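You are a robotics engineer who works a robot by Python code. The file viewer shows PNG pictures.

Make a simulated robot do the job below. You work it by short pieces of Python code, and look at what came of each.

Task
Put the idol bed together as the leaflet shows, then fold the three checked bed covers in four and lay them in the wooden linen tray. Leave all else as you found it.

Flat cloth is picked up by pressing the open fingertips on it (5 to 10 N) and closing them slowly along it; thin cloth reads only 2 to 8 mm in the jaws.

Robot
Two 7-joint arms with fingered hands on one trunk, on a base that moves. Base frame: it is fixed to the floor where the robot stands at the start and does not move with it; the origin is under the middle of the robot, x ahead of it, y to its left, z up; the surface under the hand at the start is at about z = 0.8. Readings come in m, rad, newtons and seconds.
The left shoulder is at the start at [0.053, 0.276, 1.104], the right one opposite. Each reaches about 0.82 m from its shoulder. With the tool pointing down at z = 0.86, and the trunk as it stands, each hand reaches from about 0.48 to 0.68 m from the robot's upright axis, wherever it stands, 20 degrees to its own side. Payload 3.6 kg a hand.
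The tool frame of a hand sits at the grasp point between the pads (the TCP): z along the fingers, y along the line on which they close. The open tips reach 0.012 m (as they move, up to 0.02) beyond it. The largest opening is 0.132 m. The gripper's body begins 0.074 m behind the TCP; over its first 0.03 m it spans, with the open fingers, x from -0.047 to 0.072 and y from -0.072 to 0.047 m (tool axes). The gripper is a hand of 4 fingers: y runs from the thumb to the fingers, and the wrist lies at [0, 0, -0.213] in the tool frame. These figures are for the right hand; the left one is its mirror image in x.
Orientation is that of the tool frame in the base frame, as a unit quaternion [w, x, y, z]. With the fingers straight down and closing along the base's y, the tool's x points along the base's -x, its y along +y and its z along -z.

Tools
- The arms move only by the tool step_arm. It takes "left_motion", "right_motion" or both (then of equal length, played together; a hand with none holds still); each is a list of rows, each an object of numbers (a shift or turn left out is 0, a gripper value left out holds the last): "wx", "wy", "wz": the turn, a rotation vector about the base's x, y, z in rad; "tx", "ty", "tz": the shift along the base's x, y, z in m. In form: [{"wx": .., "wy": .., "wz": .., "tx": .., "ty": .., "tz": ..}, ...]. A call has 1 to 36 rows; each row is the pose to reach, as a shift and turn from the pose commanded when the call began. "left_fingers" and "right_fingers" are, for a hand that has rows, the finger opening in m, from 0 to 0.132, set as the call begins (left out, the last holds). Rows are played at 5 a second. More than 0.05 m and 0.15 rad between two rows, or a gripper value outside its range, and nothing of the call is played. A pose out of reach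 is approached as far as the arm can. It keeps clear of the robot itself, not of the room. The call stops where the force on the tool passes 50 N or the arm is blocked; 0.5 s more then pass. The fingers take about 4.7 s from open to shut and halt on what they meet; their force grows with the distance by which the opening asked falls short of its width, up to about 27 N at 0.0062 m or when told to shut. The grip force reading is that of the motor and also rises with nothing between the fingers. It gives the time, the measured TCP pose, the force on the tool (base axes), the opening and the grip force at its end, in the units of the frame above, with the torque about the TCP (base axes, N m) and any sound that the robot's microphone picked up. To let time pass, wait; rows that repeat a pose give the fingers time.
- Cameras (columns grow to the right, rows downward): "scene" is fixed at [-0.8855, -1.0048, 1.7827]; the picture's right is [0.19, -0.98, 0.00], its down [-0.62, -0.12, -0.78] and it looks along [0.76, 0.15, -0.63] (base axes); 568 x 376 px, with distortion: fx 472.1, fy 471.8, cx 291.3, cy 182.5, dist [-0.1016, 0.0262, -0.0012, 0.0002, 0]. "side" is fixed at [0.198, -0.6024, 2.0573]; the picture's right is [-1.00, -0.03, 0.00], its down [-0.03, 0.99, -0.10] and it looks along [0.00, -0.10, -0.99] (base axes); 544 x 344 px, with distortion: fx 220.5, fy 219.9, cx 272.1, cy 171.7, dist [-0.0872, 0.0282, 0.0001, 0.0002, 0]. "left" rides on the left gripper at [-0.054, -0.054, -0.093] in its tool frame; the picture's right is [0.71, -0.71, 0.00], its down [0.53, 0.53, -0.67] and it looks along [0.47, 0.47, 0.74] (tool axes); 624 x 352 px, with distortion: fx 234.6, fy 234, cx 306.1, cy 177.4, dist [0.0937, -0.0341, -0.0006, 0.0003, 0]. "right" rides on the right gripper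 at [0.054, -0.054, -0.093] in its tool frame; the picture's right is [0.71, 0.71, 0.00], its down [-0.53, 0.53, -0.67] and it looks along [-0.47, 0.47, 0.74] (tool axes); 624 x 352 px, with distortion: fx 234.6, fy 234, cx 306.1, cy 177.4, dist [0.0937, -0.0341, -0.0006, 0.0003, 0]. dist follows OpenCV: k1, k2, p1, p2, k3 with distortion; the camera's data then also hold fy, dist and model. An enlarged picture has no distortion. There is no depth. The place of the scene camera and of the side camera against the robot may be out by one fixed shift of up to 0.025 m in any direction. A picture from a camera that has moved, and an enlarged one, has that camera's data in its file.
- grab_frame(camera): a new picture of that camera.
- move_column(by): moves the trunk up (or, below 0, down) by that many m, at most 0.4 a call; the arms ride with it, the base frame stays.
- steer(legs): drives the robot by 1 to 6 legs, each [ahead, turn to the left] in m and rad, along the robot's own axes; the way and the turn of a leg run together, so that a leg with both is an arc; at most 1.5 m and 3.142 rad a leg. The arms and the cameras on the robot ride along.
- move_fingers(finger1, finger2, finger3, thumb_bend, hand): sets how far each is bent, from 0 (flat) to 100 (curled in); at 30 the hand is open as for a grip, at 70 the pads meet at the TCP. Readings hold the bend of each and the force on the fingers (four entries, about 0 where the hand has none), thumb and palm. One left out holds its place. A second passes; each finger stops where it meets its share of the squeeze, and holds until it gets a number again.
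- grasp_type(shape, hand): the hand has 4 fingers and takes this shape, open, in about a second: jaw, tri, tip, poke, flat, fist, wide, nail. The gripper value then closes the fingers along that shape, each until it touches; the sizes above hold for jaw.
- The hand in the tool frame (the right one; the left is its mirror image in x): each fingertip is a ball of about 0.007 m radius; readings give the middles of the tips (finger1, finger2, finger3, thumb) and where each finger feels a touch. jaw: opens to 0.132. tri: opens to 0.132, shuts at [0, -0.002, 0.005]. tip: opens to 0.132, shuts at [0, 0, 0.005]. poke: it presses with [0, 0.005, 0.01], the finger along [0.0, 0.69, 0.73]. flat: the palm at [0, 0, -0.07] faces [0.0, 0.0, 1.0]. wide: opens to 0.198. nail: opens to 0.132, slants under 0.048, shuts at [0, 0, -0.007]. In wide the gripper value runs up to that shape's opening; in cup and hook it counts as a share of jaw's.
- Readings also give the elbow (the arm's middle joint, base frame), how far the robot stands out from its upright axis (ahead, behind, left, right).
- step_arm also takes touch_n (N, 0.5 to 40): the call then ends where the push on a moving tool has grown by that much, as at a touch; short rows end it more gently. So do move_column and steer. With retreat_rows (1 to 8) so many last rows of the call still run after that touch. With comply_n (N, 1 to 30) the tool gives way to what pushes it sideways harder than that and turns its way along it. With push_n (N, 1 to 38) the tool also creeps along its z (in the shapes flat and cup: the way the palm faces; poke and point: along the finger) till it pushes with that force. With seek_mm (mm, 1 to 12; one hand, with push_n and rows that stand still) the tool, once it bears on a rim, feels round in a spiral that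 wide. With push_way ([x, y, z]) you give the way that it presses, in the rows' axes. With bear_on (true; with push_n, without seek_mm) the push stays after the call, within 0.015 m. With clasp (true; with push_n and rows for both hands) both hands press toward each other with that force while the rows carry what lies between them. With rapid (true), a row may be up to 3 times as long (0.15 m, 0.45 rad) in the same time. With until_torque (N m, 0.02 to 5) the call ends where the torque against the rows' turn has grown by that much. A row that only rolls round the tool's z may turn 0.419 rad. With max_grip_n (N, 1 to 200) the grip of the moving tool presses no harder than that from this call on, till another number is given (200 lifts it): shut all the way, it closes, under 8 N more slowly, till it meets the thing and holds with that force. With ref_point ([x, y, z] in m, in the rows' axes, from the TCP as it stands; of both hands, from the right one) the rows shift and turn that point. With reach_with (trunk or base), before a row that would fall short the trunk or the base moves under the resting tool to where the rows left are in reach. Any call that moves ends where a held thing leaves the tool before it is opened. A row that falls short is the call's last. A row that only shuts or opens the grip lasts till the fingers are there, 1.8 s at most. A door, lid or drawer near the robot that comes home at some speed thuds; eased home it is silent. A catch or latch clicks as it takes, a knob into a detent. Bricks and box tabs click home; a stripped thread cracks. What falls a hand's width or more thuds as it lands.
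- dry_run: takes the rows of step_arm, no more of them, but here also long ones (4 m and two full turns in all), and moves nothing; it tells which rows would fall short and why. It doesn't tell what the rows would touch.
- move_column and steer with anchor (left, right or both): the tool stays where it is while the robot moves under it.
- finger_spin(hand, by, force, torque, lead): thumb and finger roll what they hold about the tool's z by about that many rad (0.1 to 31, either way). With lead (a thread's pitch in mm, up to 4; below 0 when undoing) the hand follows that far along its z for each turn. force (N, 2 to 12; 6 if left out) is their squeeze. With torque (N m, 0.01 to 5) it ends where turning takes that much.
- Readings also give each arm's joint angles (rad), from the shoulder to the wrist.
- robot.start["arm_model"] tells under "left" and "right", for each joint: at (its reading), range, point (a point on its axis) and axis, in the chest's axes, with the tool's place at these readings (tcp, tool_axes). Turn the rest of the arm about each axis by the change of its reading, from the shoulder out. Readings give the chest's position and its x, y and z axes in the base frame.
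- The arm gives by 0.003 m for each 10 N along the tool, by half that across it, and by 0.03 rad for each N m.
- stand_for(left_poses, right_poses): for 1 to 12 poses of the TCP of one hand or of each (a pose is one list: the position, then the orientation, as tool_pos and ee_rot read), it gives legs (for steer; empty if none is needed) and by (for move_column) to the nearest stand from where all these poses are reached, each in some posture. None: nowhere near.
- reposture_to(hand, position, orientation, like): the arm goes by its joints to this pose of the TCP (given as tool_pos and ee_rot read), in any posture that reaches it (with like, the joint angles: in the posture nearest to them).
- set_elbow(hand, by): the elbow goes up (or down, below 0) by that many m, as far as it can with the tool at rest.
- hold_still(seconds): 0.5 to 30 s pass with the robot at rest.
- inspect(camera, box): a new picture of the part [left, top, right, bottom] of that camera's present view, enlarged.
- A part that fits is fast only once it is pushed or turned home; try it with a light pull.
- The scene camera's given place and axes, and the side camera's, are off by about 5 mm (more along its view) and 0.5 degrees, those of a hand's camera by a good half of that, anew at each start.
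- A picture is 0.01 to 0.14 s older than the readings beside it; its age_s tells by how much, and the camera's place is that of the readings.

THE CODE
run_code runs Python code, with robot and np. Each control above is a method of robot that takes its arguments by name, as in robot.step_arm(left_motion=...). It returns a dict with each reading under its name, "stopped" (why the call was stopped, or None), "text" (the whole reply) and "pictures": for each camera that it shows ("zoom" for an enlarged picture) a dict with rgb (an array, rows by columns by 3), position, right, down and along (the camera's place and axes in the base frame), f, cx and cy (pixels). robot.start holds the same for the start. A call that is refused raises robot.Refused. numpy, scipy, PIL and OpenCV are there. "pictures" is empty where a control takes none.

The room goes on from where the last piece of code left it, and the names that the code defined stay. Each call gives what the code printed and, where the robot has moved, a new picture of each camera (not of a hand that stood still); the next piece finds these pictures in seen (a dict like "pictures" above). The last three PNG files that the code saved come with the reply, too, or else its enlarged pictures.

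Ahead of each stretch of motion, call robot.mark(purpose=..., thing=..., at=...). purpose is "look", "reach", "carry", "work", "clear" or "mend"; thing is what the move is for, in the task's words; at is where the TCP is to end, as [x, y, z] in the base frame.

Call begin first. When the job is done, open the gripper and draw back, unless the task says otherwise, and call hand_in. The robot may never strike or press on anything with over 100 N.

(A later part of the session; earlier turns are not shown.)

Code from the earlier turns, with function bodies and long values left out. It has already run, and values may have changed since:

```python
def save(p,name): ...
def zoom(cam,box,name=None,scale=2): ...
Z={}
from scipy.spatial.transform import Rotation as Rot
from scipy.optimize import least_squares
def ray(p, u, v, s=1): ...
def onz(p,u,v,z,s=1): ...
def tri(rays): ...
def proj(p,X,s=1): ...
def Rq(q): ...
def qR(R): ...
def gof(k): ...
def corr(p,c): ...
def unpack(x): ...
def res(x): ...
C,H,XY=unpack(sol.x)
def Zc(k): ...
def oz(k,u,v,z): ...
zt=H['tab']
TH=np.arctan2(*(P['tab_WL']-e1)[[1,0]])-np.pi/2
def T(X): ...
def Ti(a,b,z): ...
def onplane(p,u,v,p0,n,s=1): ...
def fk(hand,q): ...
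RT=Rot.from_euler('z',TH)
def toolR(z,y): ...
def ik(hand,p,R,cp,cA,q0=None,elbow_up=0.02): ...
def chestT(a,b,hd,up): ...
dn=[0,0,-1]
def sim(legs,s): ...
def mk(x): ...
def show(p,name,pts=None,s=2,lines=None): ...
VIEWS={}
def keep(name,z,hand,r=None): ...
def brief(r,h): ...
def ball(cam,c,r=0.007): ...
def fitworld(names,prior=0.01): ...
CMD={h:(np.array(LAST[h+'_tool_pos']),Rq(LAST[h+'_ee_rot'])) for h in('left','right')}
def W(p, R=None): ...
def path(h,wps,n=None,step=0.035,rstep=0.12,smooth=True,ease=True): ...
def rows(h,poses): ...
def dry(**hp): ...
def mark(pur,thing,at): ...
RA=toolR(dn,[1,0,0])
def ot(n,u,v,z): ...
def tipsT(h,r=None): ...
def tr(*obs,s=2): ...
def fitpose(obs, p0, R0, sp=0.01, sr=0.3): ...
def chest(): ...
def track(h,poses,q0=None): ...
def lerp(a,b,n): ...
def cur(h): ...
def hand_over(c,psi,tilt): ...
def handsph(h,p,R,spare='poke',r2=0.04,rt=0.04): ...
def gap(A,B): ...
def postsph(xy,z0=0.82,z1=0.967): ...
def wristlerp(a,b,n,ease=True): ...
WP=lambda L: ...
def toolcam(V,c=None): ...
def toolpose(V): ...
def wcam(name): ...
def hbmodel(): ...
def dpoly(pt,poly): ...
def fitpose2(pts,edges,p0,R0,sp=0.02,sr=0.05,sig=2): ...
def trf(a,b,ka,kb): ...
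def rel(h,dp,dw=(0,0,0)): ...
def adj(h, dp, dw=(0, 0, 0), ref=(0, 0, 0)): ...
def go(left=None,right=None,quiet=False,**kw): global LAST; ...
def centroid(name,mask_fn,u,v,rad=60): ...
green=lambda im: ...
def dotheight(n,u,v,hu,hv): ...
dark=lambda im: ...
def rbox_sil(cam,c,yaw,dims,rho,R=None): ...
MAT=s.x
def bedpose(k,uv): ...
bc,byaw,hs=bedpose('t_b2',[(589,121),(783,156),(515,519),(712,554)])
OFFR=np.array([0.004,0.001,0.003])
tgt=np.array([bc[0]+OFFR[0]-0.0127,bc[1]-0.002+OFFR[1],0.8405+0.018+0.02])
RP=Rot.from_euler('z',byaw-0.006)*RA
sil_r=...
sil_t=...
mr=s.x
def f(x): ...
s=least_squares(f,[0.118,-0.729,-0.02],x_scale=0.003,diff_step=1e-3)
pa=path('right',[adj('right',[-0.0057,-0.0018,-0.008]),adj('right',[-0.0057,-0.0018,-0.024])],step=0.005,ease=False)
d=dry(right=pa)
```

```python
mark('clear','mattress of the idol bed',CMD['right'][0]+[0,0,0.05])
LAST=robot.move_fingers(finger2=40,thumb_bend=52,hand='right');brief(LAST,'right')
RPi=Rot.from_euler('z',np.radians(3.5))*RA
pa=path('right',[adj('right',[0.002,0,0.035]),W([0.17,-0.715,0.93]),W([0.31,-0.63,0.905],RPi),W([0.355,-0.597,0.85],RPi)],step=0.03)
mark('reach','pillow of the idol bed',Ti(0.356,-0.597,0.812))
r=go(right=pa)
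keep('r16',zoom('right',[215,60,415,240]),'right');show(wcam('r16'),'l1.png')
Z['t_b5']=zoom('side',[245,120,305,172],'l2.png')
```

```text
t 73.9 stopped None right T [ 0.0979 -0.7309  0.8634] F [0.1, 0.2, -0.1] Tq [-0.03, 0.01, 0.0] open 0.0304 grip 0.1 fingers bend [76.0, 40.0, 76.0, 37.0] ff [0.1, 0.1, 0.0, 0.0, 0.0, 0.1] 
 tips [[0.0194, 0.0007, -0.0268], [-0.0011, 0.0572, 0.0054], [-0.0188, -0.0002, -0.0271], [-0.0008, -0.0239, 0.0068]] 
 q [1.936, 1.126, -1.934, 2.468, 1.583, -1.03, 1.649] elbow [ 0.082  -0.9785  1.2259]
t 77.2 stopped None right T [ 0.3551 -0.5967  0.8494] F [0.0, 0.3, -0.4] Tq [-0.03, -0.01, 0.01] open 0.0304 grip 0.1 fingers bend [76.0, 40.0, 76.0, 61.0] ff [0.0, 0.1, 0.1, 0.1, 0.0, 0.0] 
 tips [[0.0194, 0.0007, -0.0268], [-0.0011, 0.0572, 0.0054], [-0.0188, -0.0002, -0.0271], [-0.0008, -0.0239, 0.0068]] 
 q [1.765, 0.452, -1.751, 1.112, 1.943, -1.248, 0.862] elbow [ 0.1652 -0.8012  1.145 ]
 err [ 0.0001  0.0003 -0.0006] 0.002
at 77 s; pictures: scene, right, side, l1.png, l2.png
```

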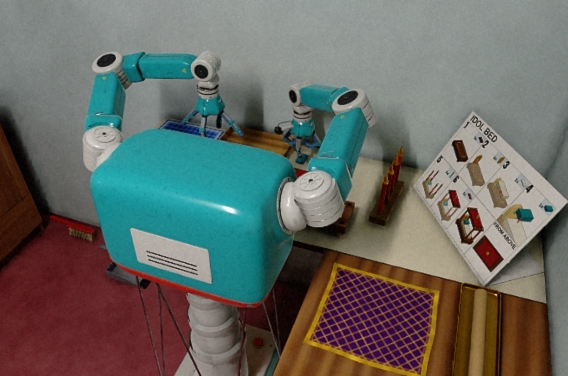

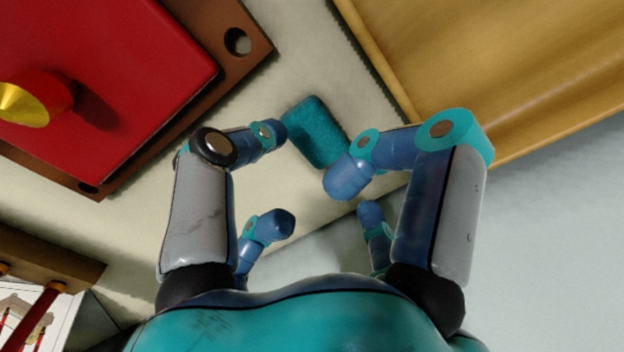

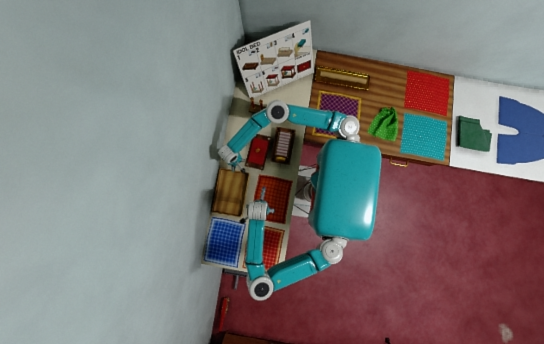

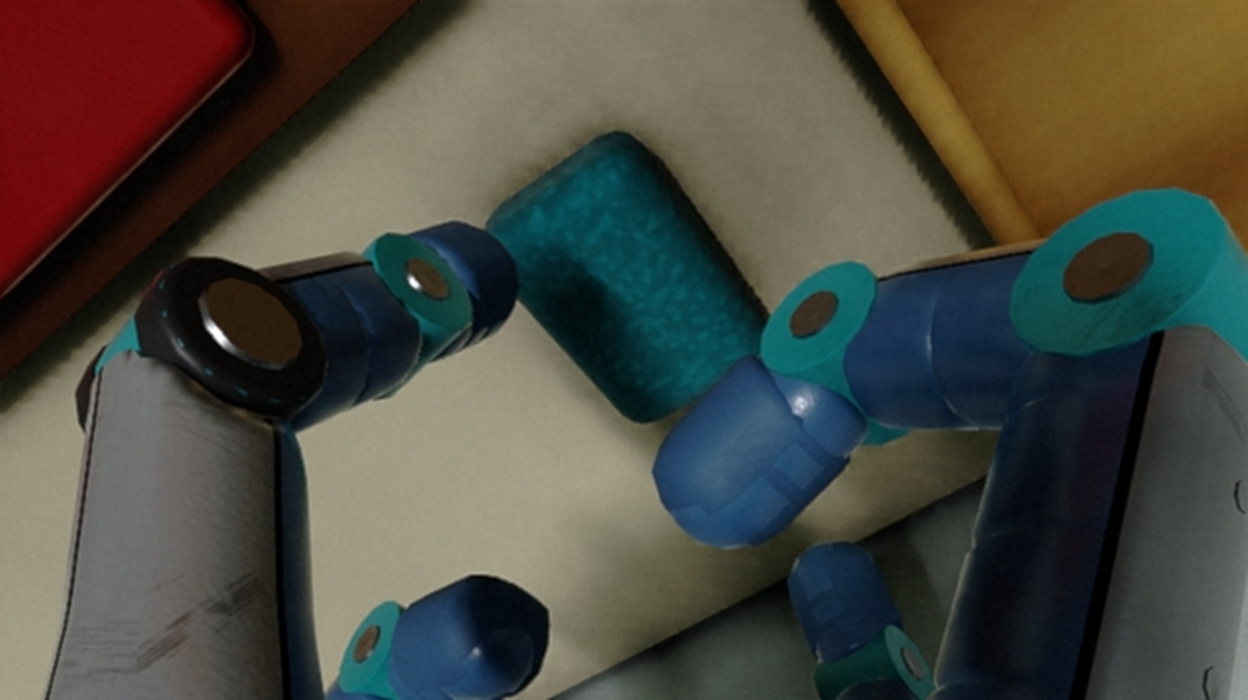

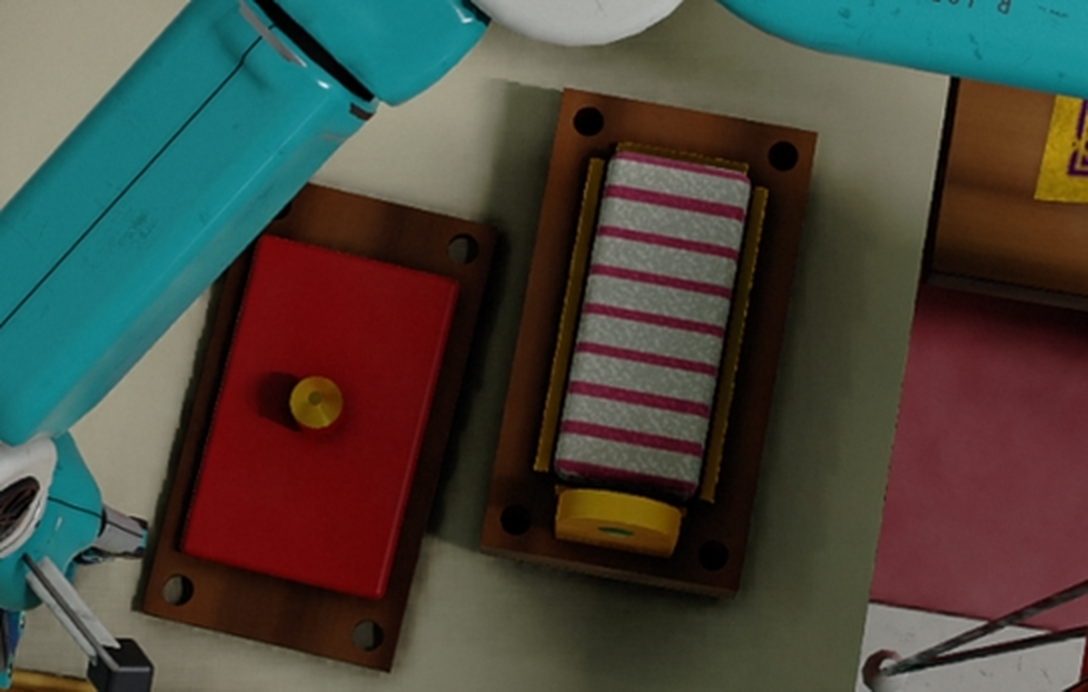

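```python
pilF=[('s_mat',[(118,305),(150,313),(183,323),(190,345),(165,390),(138,425),(95,417),(56,403),(53,385),(80,345),(105,311)]),('t_bed',[(135,476),(180,487),(228,498),(237,510),(230,540),(220,566),(170,556),(122,541),(117,530),(124,500)])]
pilR=[(612,130),(560,162),(500,207),(487,226),(530,307),(580,362),(625,415),(645,423),(680,409),(635,136),(700,222),(765,313)]
def f(x):
    dims=x[:3];rho=x[3];r=[]
    for k,uv in pilF:
        s=rbox_sil(Zc(k),Ti(x[4],x[5],x[10]+dims[2]/2),x[6],dims,rho);r+=[dpoly(np.array(q,float),s)/1.5 for q in uv]
    s=rbox_sil(wcam('r16'),Ti(x[7],x[8],0.798+dims[2]/2),x[9],dims,rho);r+=[dpoly(np.array(q,float),s)/2 for q in pilR]
    return np.r_[r,(x[10]-zt)/0.001]
s=least_squares(f,[0.05,0.03,0.014,0.004,0.364,-0.598,0.06,0.366,-0.597,0.06,zt],x_scale=0.003,diff_step=1e-3);PIL=s.x;print(PIL,np.abs(s.fun).max())
def tilted(yaw,t): return Rot.from_euler('z',yaw)*toolR([0,np.sin(t),-np.cos(t)],[1,0,0])
Rg=tilted(PIL[9],np.radians(25));tm=np.array([0,0.0166,0.006])
pg=np.array([PIL[7],PIL[8],0.798+0.0095])-Rg.apply(tm);print(pg)
pa=path('right',[W(pg+[0,0,0.018],Rg),W(pg,Rg)],step=0.015,rstep=0.09);d=dry(right=pa)
r=go(right=pa,max_grip_n=8);print(tipsT('right'))
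keep('r17',zoom('right',[215,60,415,240]),'right');show(wcam('r17'),'l1.png')
```

```text
[ 0.0512  0.0323  0.0101  0.0064  0.3645 -0.5981 -0.0871  0.366  -0.5971 -0.1025  0.7972] 2.450714639437135
[ 0.3492 -0.5979  0.8129]
every row is in reach
right fingertips at the last pose, as now bent (base frame): [[0.406, -0.779, 0.845], [0.46, -0.796, 0.807], [0.398, -0.813, 0.829], [0.382, -0.777, 0.806]]
t 79.1 stopped None right T [ 0.3488 -0.5977  0.8141] F [-0.6, -0.6, 4.4] Tq [0.06, 0.11, 0.02] open 0.0301 grip 1.6 fingers bend [76.0, 40.0, 76.0, 61.0] ff [0.0, 0.1, 0.0, 0.1, 3.7, 0.0] 
 tips [[0.0194, 0.0007, -0.0268], [-0.0011, 0.0572, 0.0054], [-0.0188, -0.0002, -0.0271], [-0.001, -0.0233, 0.0063]] 
 q [1.571, 0.688, -1.665, 1.344, 2.016, -0.841, 0.878] elbow [ 0.1559 -0.8883  1.1079]
 err [-0.0004  0.0002  0.0012] 0.008
[[ 0.35   -0.5916  0.8466]
 [ 0.4059 -0.6019  0.8089]
 [ 0.3458 -0.6261  0.8307]
 [ 0.3258 -0.5938  0.8079]]
at 79 s; pictures: scene, right, side, l1.png
```

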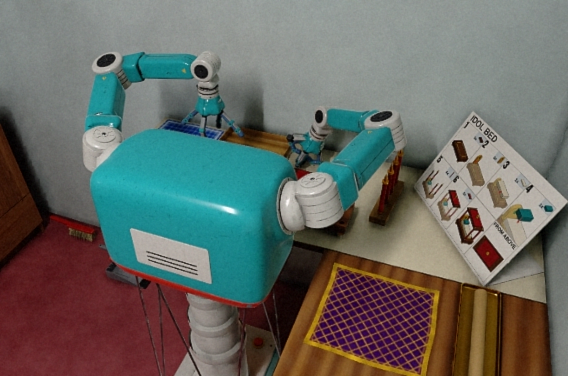

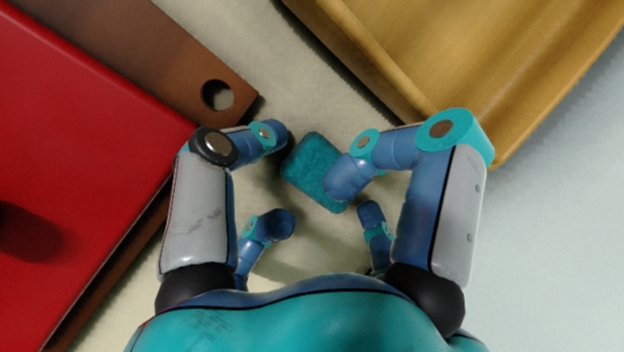

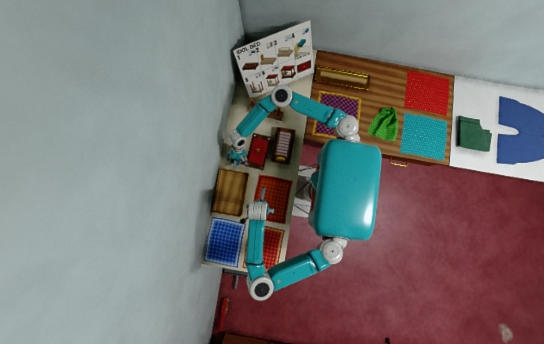

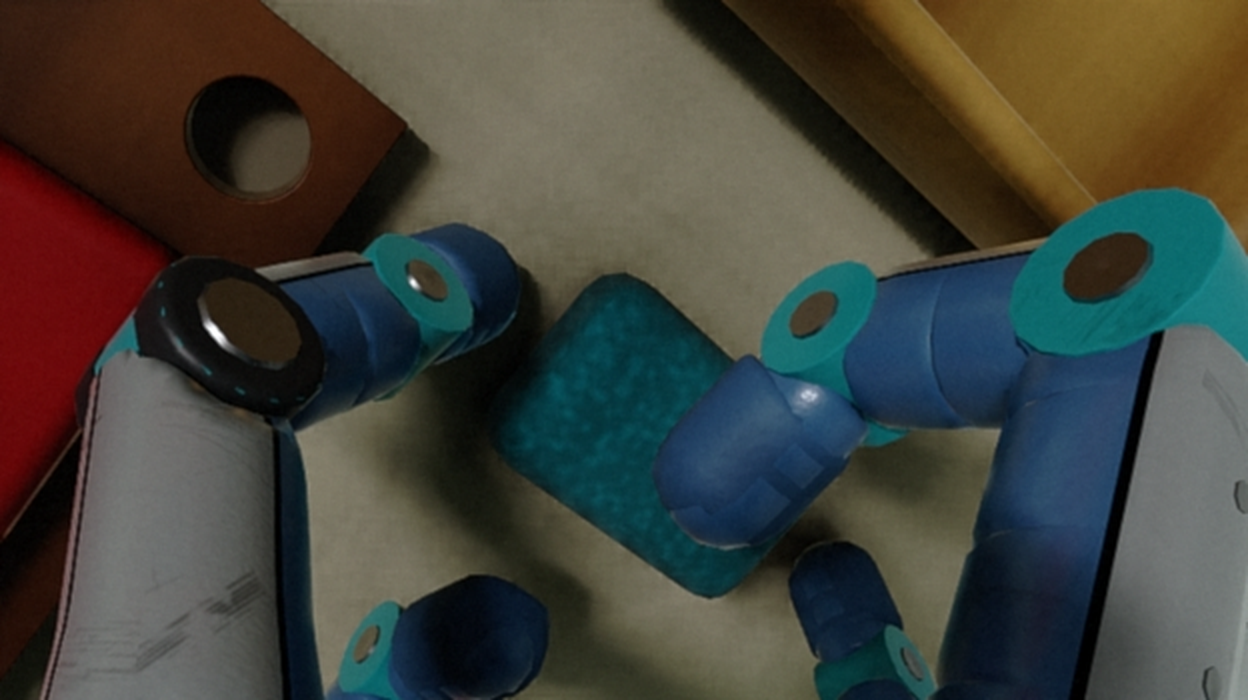

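```python
r=go(right=[adj('right',[0,0,0.0013])],quiet=True)
LAST=robot.move_fingers(finger2=56,thumb_bend=68,hand='right');brief(LAST,'right');print(LAST.get('right_touch'),tipsT('right'))
```

```text
t 80.7 stopped None right T [ 0.3478 -0.598   0.816 ] F [-1.3, -0.8, 5.4] Tq [0.07, 0.14, 0.04] open 0.0308 grip 3.1 fingers bend [76.0, 50.0, 76.0, 34.0] ff [0.0, 0.5, 0.0, 0.0, 5.4, 0.1] 
 tips [[0.0194, 0.0007, -0.0268], [0.0001, 0.0405, 0.0079], [-0.0188, -0.0002, -0.0271], [0.0007, -0.0219, 0.008]] 
 q [1.574, 0.689, -1.663, 1.346, 2.018, -0.848, 0.878] elbow [ 0.156  -0.8883  1.1091]
[None, [0.0005, 0.0338, 0.007], None, [-0.0038, -0.0217, 0.0142]] [[ 0.3491 -0.5918  0.8485]
 [ 0.3885 -0.5984  0.8088]
 [ 0.345  -0.6263  0.8327]
 [ 0.3264 -0.5919  0.8091]]
at 81 s; pictures: scene, side
```

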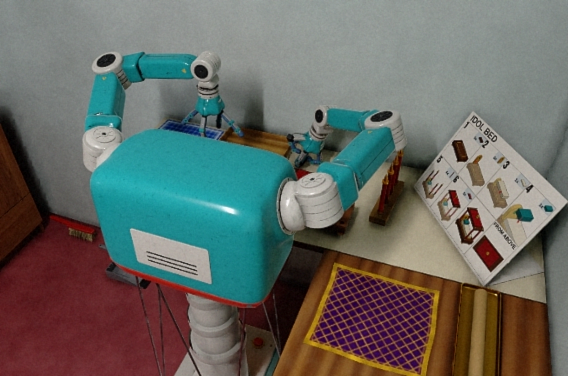

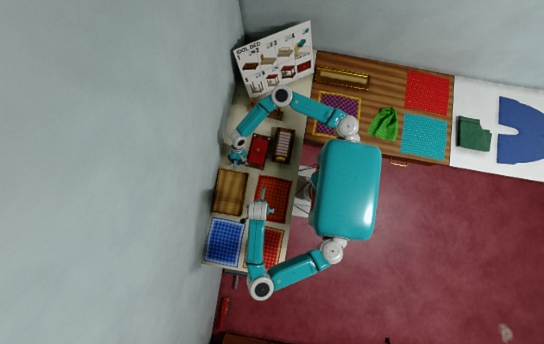

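```python
keep('r18',zoom('right',[215,60,415,240]),'right');show(toolcam(VIEWS['r18']),'l1.png',LAST['right_fingertips'])
r=robot.grab_frame(camera='right');print(r['text'][:300])
```

```text
taken
at 81 s; pictures: l1.png
```

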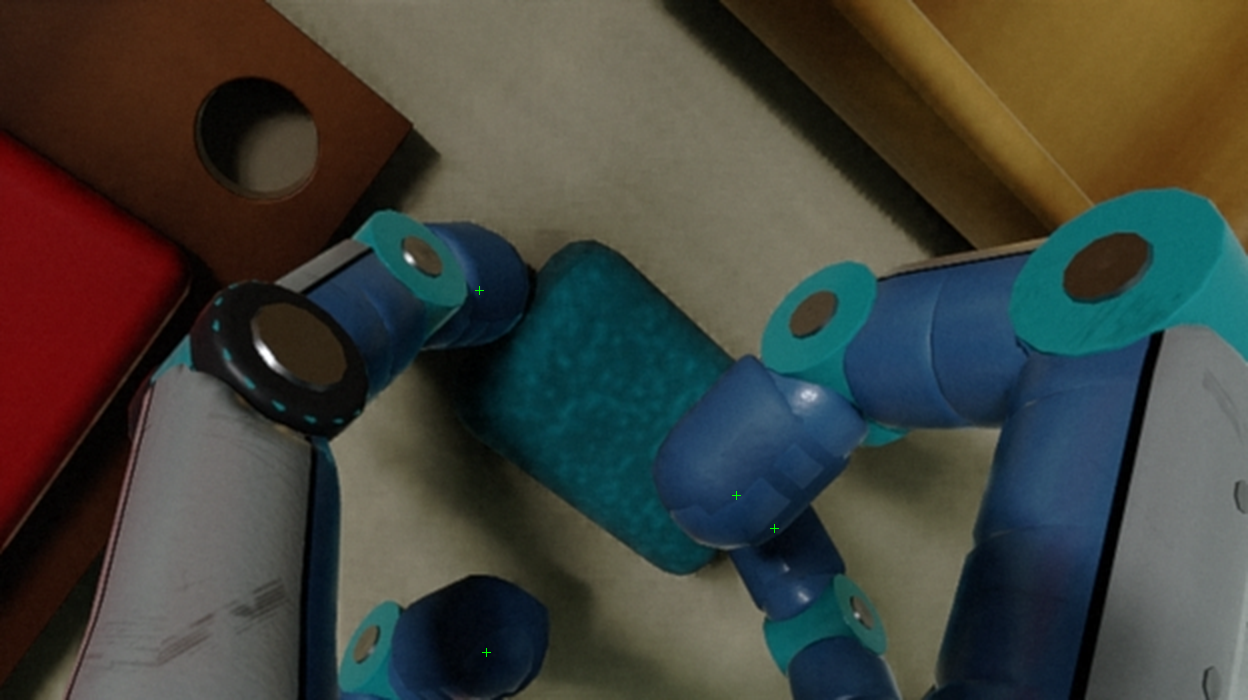

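```python
mark('carry','pillow of the idol bed',Ti(0.10,-0.68,0.875))
r=go(right=[adj('right',[0,0,d]) for d in(0.002,0.004,0.008,0.015,0.025)]);print(LAST.get('right_touch'))
keep('r19',zoom('right',[215,60,415,240]),'right');show(toolcam(VIEWS['r19']),'l1.png',LAST['right_fingertips'])
```

```text
t 82.2 stopped None right T [ 0.3489 -0.5981  0.8386] F [0.0, -0.6, 0.3] Tq [0.06, 0.01, 0.02] open 0.0313 grip 2.0 fingers bend [76.0, 51.0, 76.0, 34.0] ff [0.0, 1.8, 0.1, 0.1, 1.8, 0.1] 
 tips [[0.0194, 0.0007, -0.0268], [0.0005, 0.0368, 0.0056], [-0.0188, -0.0002, -0.0271], [0.0, -0.0228, 0.0081]] 
 q [1.607, 0.714, -1.644, 1.368, 2.023, -0.881, 0.899] elbow [ 0.1536 -0.8918  1.1219]
 err [-0.0003 -0.0002 -0.0006] 0.0099
[None, [0.0003, 0.0317, 0.006], None, [0.0001, -0.0177, 0.0074]]
at 82 s; pictures: scene, right, side, l1.png
```

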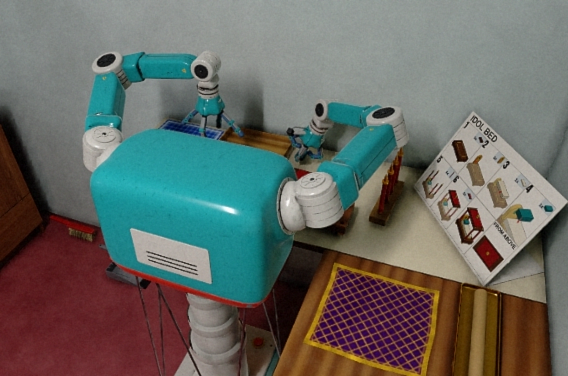

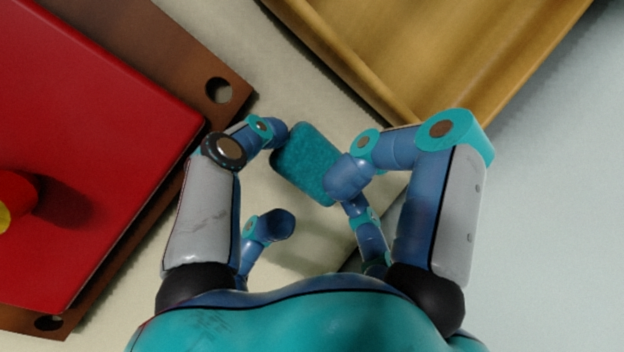

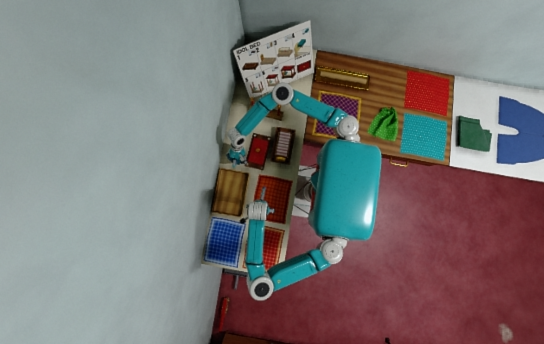

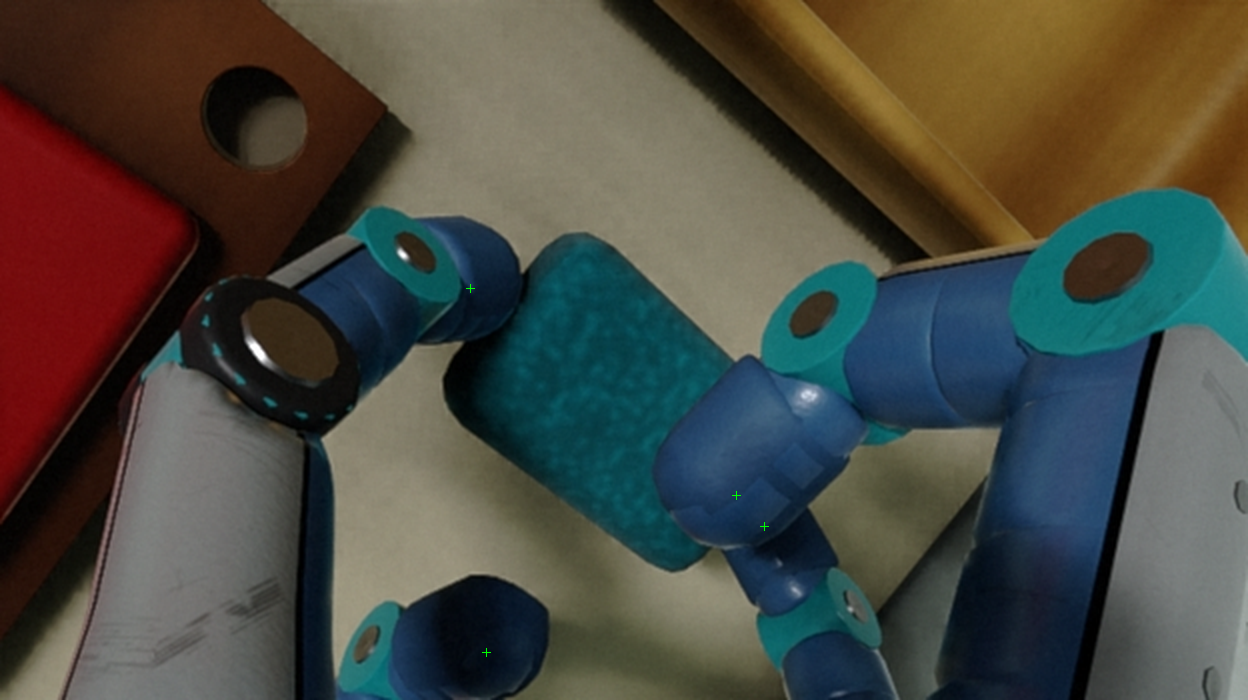

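```python
tm=np.array([0,0.007,0.0075]);Rp=tilted(byaw,np.radians(25))
pg=np.array([0.1155,-0.681,0.8685+0.014])-Rp.apply(tm)
pa=path('right',[W([0.33,-0.615,0.885]),W([0.22,-0.685,0.908],Rp),W(pg+[0.01,-0.004,0.014],Rp),W(pg,Rp)],step=0.025);d=dry(right=pa)
if 'every row is in reach' in d['text']:
    r=go(right=pa);print(tipsT('right'))
    keep('r20',zoom('right',[200,40,460,260]),'right');show(wcam('r20'),'l1.png')
    Z['t_b6']=zoom('side',[258,135,304,170],'l2.png')
```

```text
every row is in reach
right fingertips at the last pose, as now bent (base frame): [[0.155, -0.831, 0.921], [0.191, -0.84, 0.884], [0.15, -0.865, 0.905], [0.132, -0.83, 0.882]]
t 85.6 stopped None right T [ 0.1078 -0.6837  0.889 ] F [0.2, -0.5, 0.4] Tq [0.04, 0.03, 0.02] open 0.0313 grip 1.7 fingers bend [76.0, 51.0, 76.0, 34.0] ff [0.1, 1.8, 0.1, 0.1, 1.8, 0.0] 
 tips [[0.0194, 0.0007, -0.0268], [0.0005, 0.0368, 0.0056], [-0.0188, -0.0002, -0.0271], [0.0, -0.0228, 0.0081]] 
 q [1.758, 1.33, -1.759, 2.47, 1.663, -0.747, 1.419] elbow [ 0.0439 -1.0323  1.1949]
 err [-0.0006  0.0003 -0.0003] 0.0082
[[ 0.1087 -0.6773  0.9214]
 [ 0.1446 -0.6814  0.884 ]
 [ 0.1073 -0.7121  0.9058]
 [ 0.085  -0.6801  0.8817]]
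at 86 s; pictures: scene, right, side, l1.png, l2.png
```

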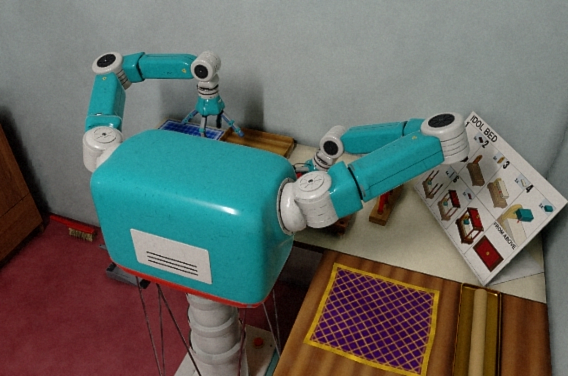

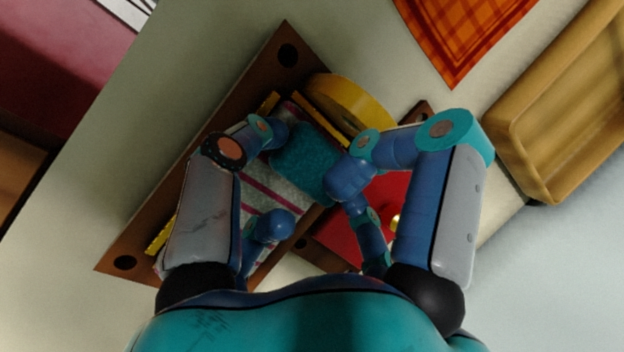

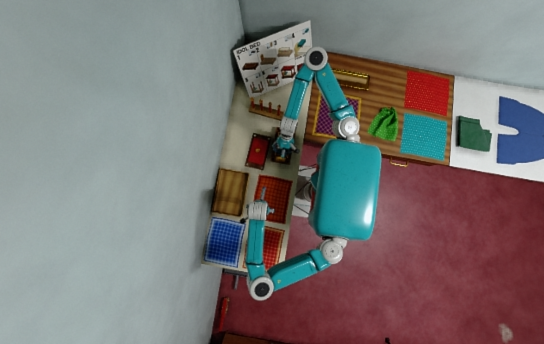

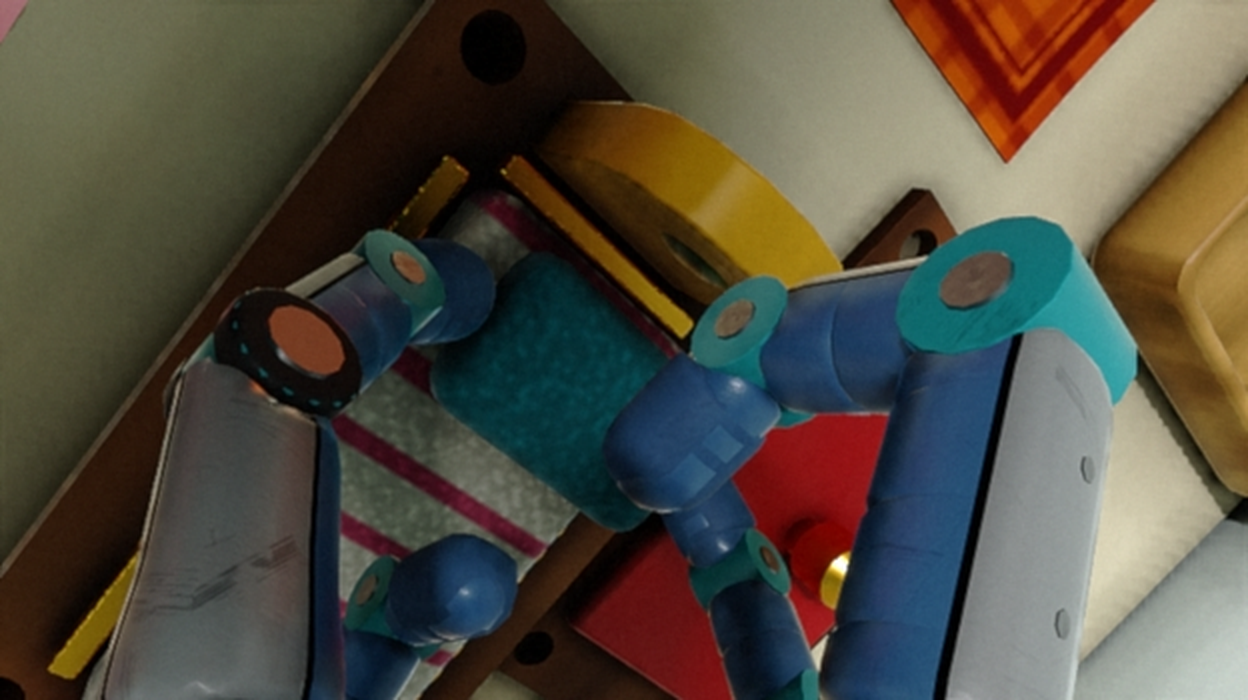

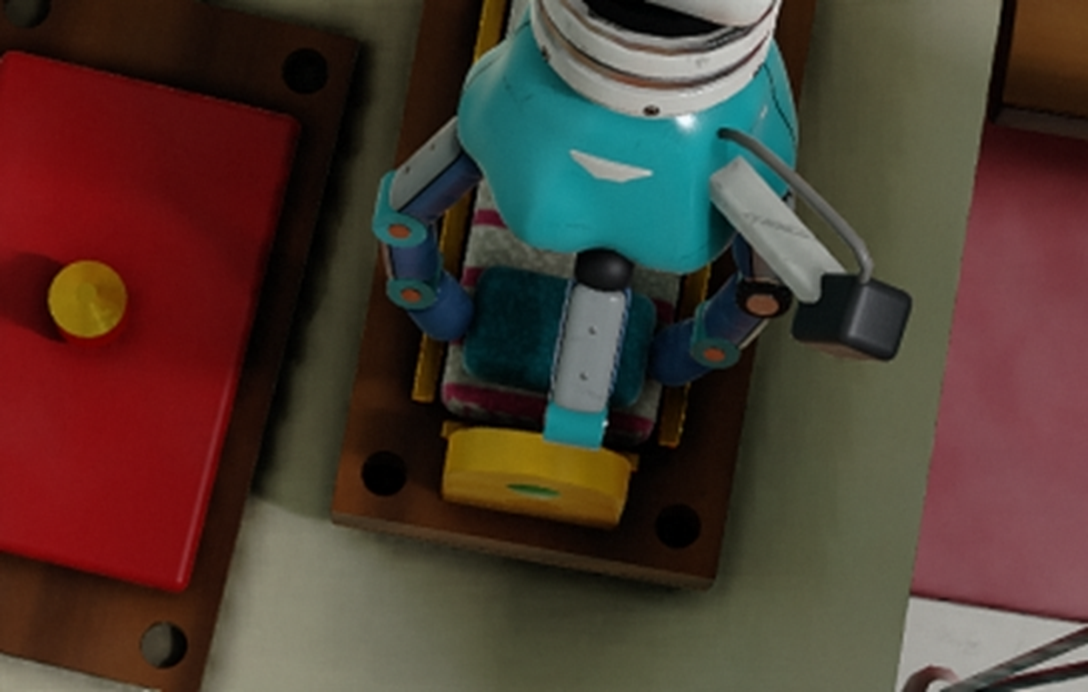

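```python
r=go(right=path('right',[adj('right',[0.0005,0.0015,-0.006]),adj('right',[0.0005,0.0015,-0.017])],step=0.004,ease=False),touch_n=2);print(tipsT('right'))
keep('r21',zoom('right',[200,40,460,260]),'right');show(wcam('r21'),'l1.png')
```

```text
t 87.0 stopped stopped in row 4 (right hand): the force on the tool changed by as much as was asked; the commanded pose now lies on the row's line, as far along as the tool got right T [ 0.1089 -0.6824  0.8807] F [0.4, -0.3, 0.8] Tq [0.03, 0.03, 0.02] open 0.0315 grip 1.9 fingers bend [76.0, 51.0, 76.0, 34.0] ff [0.0, 1.7, 0.1, 0.1, 2.3, 0.0] 
 tips [[0.0194, 0.0007, -0.0268], [0.0005, 0.0368, 0.0056], [-0.0188, -0.0002, -0.0271], [0.0, -0.0228, 0.0081]] 
 q [1.735, 1.316, -1.766, 2.468, 1.614, -0.733, 1.443] elbow [ 0.0482 -1.0317  1.19  ]
 err [-0.      0.0002  0.0084] 0.0057
["stopped in row 4 (right hand): the force on the tool changed by as much as was asked; the commanded pose now lies on the row's line, as far along as the tool got"]
[[ 0.1096 -0.6761  0.9132]
 [ 0.1458 -0.6801  0.876 ]
 [ 0.1083 -0.7108  0.8974]
 [ 0.0862 -0.6786  0.8733]]
at 87 s; pictures: scene, right, side, l1.png
```

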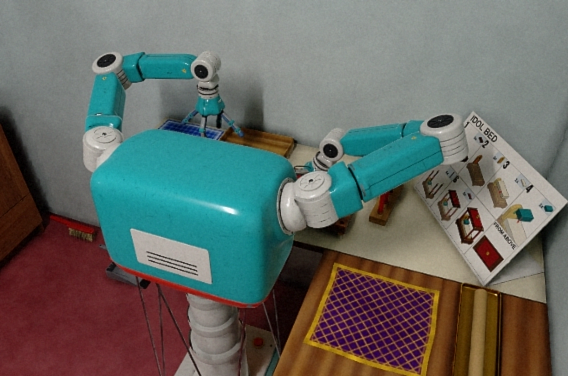

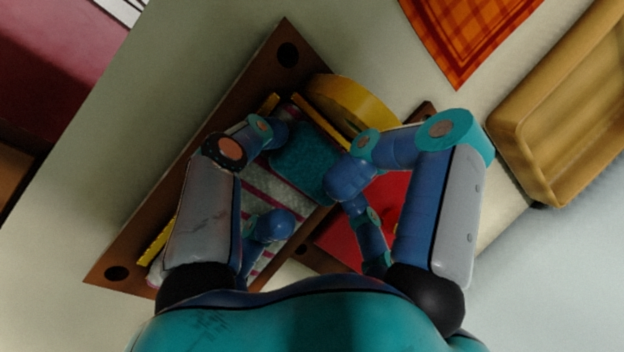

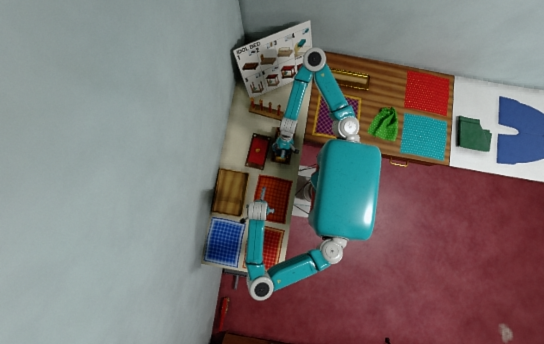

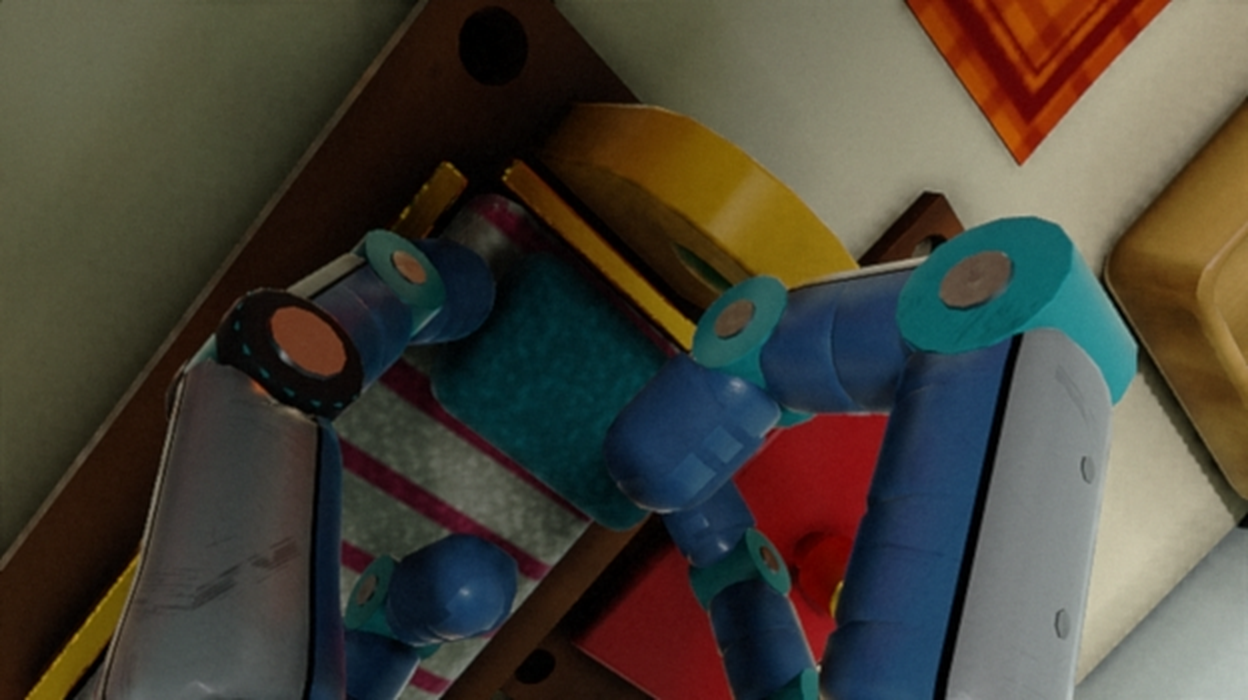

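```python
mark('clear','pillow of the idol bed',Ti(0.14,-0.74,0.96))
LAST=robot.move_fingers(finger2=42,thumb_bend=48,hand='right');brief(LAST,'right')
# plan for the posts
for st in [(-0.2011,-0.5253,0.006,0),(-0.26,-0.5253,0.006,0),(-0.26,-0.5253,0.006,0.08),(-0.28,-0.5253,0.006,0.05)]:
    cp,cA=chestT(*st);print(st)
    for k,p in dict(p4=[0.318,-0.926,0.92],p4u=[0.318,-0.926,0.96],p1=[0.17,-0.906,0.92],p1u=[0.17,-0.906,1.0],FN=[0.07,-0.815,0.93],FNu=[0.07,-0.815,1.02],HN=[0.07,-0.64,0.93],HNu=[0.07,-0.64,1.02],can=[0.112,-0.727,1.04],canp=[0.247,-0.68,0.83]).items():
        q,e,er,el=ik('right',np.array(p),toolR(dn,[1,1,0]),cp,cA,[1.8,1.1,-1.8,2.0,1.7,-1.1,0.5]);print(' ',k,np.round(q,2),round(e,3),round(er,2),np.round(el,2))
```

```text
t 88.2 stopped None right T [ 0.1088 -0.6823  0.8803] F [0.1, -0.5, 0.3] Tq [0.05, 0.0, 0.02] open 0.0338 grip 0.1 fingers bend [76.0, 43.0, 76.0, 61.0] ff [0.0, 0.1, 0.0, 0.0, 0.0, 0.0] 
 tips [[0.0194, 0.0007, -0.0268], [-0.0001, 0.0515, 0.0057], [-0.0188, -0.0002, -0.0271], [-0.0001, -0.0275, 0.008]] 
 q [1.733, 1.316, -1.766, 2.468, 1.611, -0.733, 1.445] elbow [ 0.0482 -1.0317  1.19  ]
(-0.2011, -0.5253, 0.006, 0)
  p4 [ 1.72  1.29 -1.75  1.48  1.9  -1.34 -0.32] 0.0 0.0 [ 0.05 -1.03  1.19]
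  p4u [ 1.79  1.31 -1.73  1.46  1.93 -1.43 -0.34] 0.0 0.0 [ 0.05 -1.03  1.2 ]
  p1 [ 1.83  1.66 -1.82  2.16  1.79 -1.29 -0.01] 0.0 0.0 [-0.05 -1.08  1.21]
  p1u [ 1.96  1.7  -1.71  2.1   1.94 -1.51 -0.05] 0.0 0.0 [-0.06 -1.08  1.22]
  FN [ 2.54  1.4  -2.52  2.46  1.96 -0.99  0.28] 0.014 0.07 [-0.03 -1.02  1.3 ]
  FNu [ 2.8   1.58 -2.4   2.46  2.14 -1.3   0.27] 0.0 0.0 [-0.09 -1.05  1.3 ]
  HN [ 2.05  0.89 -1.66  2.4   1.85 -1.12  1.03] 0.0 0.0 [ 0.11 -0.9   1.26]
  HNu [ 2.22  1.   -1.54  2.31  2.16 -1.27  0.86] 0.0 0.0 [ 0.07 -0.92  1.3 ]
  can [ 2.16  1.3  -1.58  2.28  2.15 -1.42  0.55] 0.0 0.0 [ 0.02 -1.    1.28]
  canp [ 1.74  0.84 -1.79  1.81  1.72 -1.11  0.46] 0.0 0.0 [ 0.14 -0.92  1.17]
(-0.26, -0.5253, 0.006, 0)
  p4 [ 1.67  1.1  -1.7   1.12  1.93 -1.41 -0.47] 0.0 0.0 [ 0.04 -0.99  1.17]
  p4u [ 1.73  1.11 -1.68  1.1   1.94 -1.49 -0.49] 0.0 0.0 [ 0.03 -0.98  1.19]
  p1 [ 1.8   1.51 -1.81  1.93  1.84 -1.29 -0.1 ] 0.0 0.0 [-0.06 -1.06  1.21]
  p1u [ 1.93  1.54 -1.72  1.87  1.94 -1.49 -0.13] 0.0 0.0 [-0.08 -1.06  1.23]
  FN [ 1.91  1.51 -1.78  2.38  1.81 -1.27  0.37] 0.0 0.0 [-0.07 -1.06  1.22]
  FNu [ 2.07  1.56 -1.64  2.28  2.05 -1.48  0.29] 0.0 0.0 [-0.09 -1.06  1.24]
  HN [ 2.    0.9  -1.68  2.22  1.87 -1.17  0.82] 0.0 0.0 [ 0.05 -0.91  1.25]
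  HNu [ 2.15  0.98 -1.57  2.13  2.11 -1.33  0.7 ] 0.0 0.0 [ 0.02 -0.92  1.29]
  can [ 2.1   1.22 -1.6   2.07  2.1  -1.46  0.42] 0.0 0.0 [-0.01 -0.99  1.27]
  canp [ 1.7   0.76 -1.76  1.54  1.8  -1.16  0.26] 0.0 0.0 [ 0.09 -0.9   1.15]
(-0.26, -0.5253, 0.006, 0.08)
  p4 [ 1.54  1.05 -1.72  1.11  1.9  -1.26 -0.47] 0.0 0.0 [ 0.05 -0.99  1.21]
  p4u [ 1.61  1.08 -1.71  1.13  1.91 -1.33 -0.47] 0.0 0.0 [ 0.04 -0.99  1.23]
  p1 [ 1.67  1.43 -1.89  1.92  1.72 -1.09 -0.06] 0.0 0.0 [-0.04 -1.06  1.26]
  p1u [ 1.8   1.51 -1.81  1.93  1.84 -1.29 -0.1 ] 0.0 0.0 [-0.06 -1.06  1.29]
  FN [ 1.75  1.41 -1.9   2.38  1.55 -1.1   0.47] 0.0 0.0 [-0.04 -1.05  1.27]
  FNu [ 1.93  1.52 -1.76  2.37  1.84 -1.29  0.36] 0.0 0.0 [-0.07 -1.06  1.31]
  HN [ 1.83  0.8  -1.77  2.21  1.62 -1.09  0.93] 0.0 0.0 [ 0.08 -0.9   1.27]
  HNu [ 2.02  0.91 -1.67  2.21  1.9  -1.19  0.81] 0.0 0.0 [ 0.05 -0.91  1.33]
  can [ 1.98  1.19 -1.7   2.17  1.93 -1.28  0.49] 0.0 0.0 [ 0.01 -0.99  1.32]
  canp [ 1.57  0.67 -1.81  1.45  1.71 -1.05  0.26] 0.0 0.0 [ 0.1  -0.88  1.18]
(-0.28, -0.5253, 0.006, 0.05)
  p4 [ 1.57  0.99 -1.69  0.97  1.92 -1.35 -0.54] 0.0 0.0 [ 0.04 -0.97  1.19]
  p4u [ 1.64  1.01 -1.68  0.97  1.93 -1.42 -0.54] 0.0 0.0 [ 0.03 -0.97  1.21]
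  p1 [ 1.71  1.42 -1.84  1.84  1.79 -1.17 -0.11] 0.0 0.0 [-0.06 -1.05  1.24]
  p1u [ 1.84  1.47 -1.77  1.83  1.89 -1.37 -0.15] 0.0 0.0 [-0.07 -1.05  1.26]
  FN [ 1.81  1.42 -1.85  2.31  1.67 -1.16  0.38] 0.0 0.0 [-0.06 -1.05  1.26]
  FNu [ 1.97  1.5  -1.72  2.27  1.92 -1.36  0.29] 0.0 0.0 [-0.09 -1.05  1.28]
  HN [ 1.89  0.84 -1.74  2.15  1.74 -1.12  0.82] 0.0 0.0 [ 0.05 -0.9   1.26]
  HNu [ 2.05  0.93 -1.64  2.12  1.98 -1.25  0.71] 0.0 0.0 [ 0.02 -0.91  1.31]
  can [ 2.01  1.18 -1.66  2.06  1.99 -1.36  0.41] 0.0 0.0 [-0.02 -0.98  1.3 ]
  canp [ 1.61  0.67 -1.77  1.38  1.76 -1.11  0.19] 0.0 0.0 [ 0.08 -0.88  1.17]
at 88 s; pictures: scene, side
```

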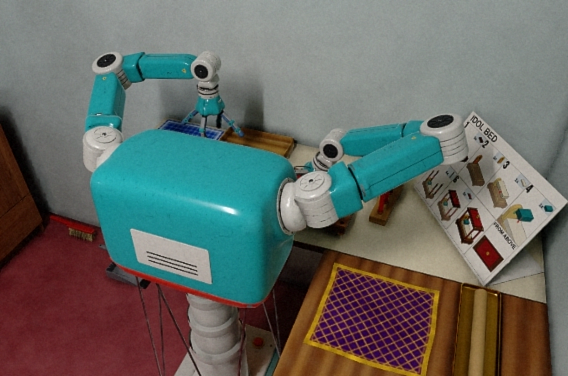

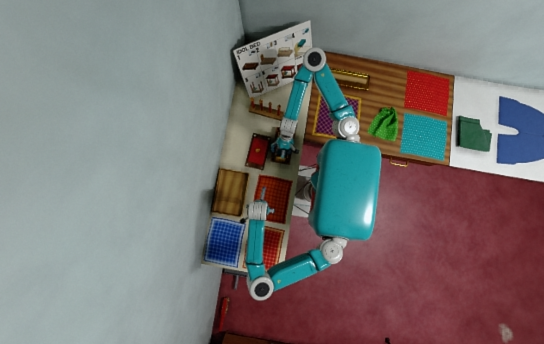

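```python
def yawR(deg): a=np.radians(deg);return toolR(dn,[np.cos(a),np.sin(a),0])
pa=path('right',[adj('right',[-0.001,-0.006,0.03]),W([0.16,-0.76,0.99],yawR(15)),W([0.225,-0.88,1.02],yawR(37))],step=0.03);d=dry(right=pa)
r=go(right=pa)
mark('reach','bed posts',Ti(0.17,-0.906,0.91))
def resync():
    for h in('left','right'): CMD[h]=(np.array(LAST[h+'_tool_pos']),Rq(LAST[h+'_ee_rot']))
def drive(legs,**kw):
    global LAST
    b0=np.array(LAST['robot x, y, heading']);LAST=robot.steer(legs=legs,**kw);b1=np.array(LAST['robot x, y, heading']);resync()
    print('base',T([b1[0],b1[1],0]),np.degrees(b1[2]-TH),LAST['stopped'])
drive([[-0.06,0]])
LAST=robot.grasp_type(shape='jaw',hand='right');brief(LAST,'right')
keep('r22',zoom('right',[200,10,420,200]),'right');show(wcam('r22'),'l1.png')
Z['s_b2']=zoom('scene',[270,140,410,240],'l2.png')
Z['t_b7']=zoom('side',[245,120,305,172],'l3.png')
```

```text
every row is in reach
right fingertips at the last pose, as now bent (base frame): [[0.233, -1.031, 1.047], [0.287, -1.023, 1.014], [0.251, -1.064, 1.047], [0.218, -1.061, 1.012]]
t 91.1 stopped None right T [ 0.2249 -0.8803  1.0201] F [0.1, -0.2, -0.3] Tq [0.04, 0.03, -0.01] open 0.0338 grip 0.1 fingers bend [76.0, 42.0, 76.0, 61.0] ff [0.0, 0.0, 0.0, 0.1, 0.0, 0.0] 
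 tips [[0.0194, 0.0007, -0.0268], [-0.0008, 0.0529, 0.0059], [-0.0188, -0.0002, -0.0271], [-0.0001, -0.0275, 0.008]] 
 q [1.951, 1.508, -1.653, 1.892, 1.974, -1.545, 0.086] elbow [-0.0094 -1.054   1.2301]
 err [-0.0001 -0.0003  0.0001] 0.0049
base [-0.258  -0.5245  0.    ] 0.3061781042258879 None
t 93.4 stopped None right T [ 0.1643 -0.8803  1.0196] F [0.1, -0.1, 0.0] Tq [0.01, 0.0, 0.01] open 0.1242 grip 0.2 jaw bend [31.0, 30.0, 31.0, 32.0] ff [0.1, 0.0, 0.0, 0.1, 0.1, 0.0] 
 tips [[0.0716, -0.0001, 0.0063], [-0.0001, 0.0723, 0.0054], [-0.0713, -0.0001, 0.0062], [-0.0002, -0.0725, 0.0051]] 
 q [1.951, 1.508, -1.653, 1.895, 1.972, -1.543, 0.089] elbow [-0.0691 -1.0532  1.2299]
at 93 s; pictures: scene, right, left, side, l1.png, l2.png, l3.png
```

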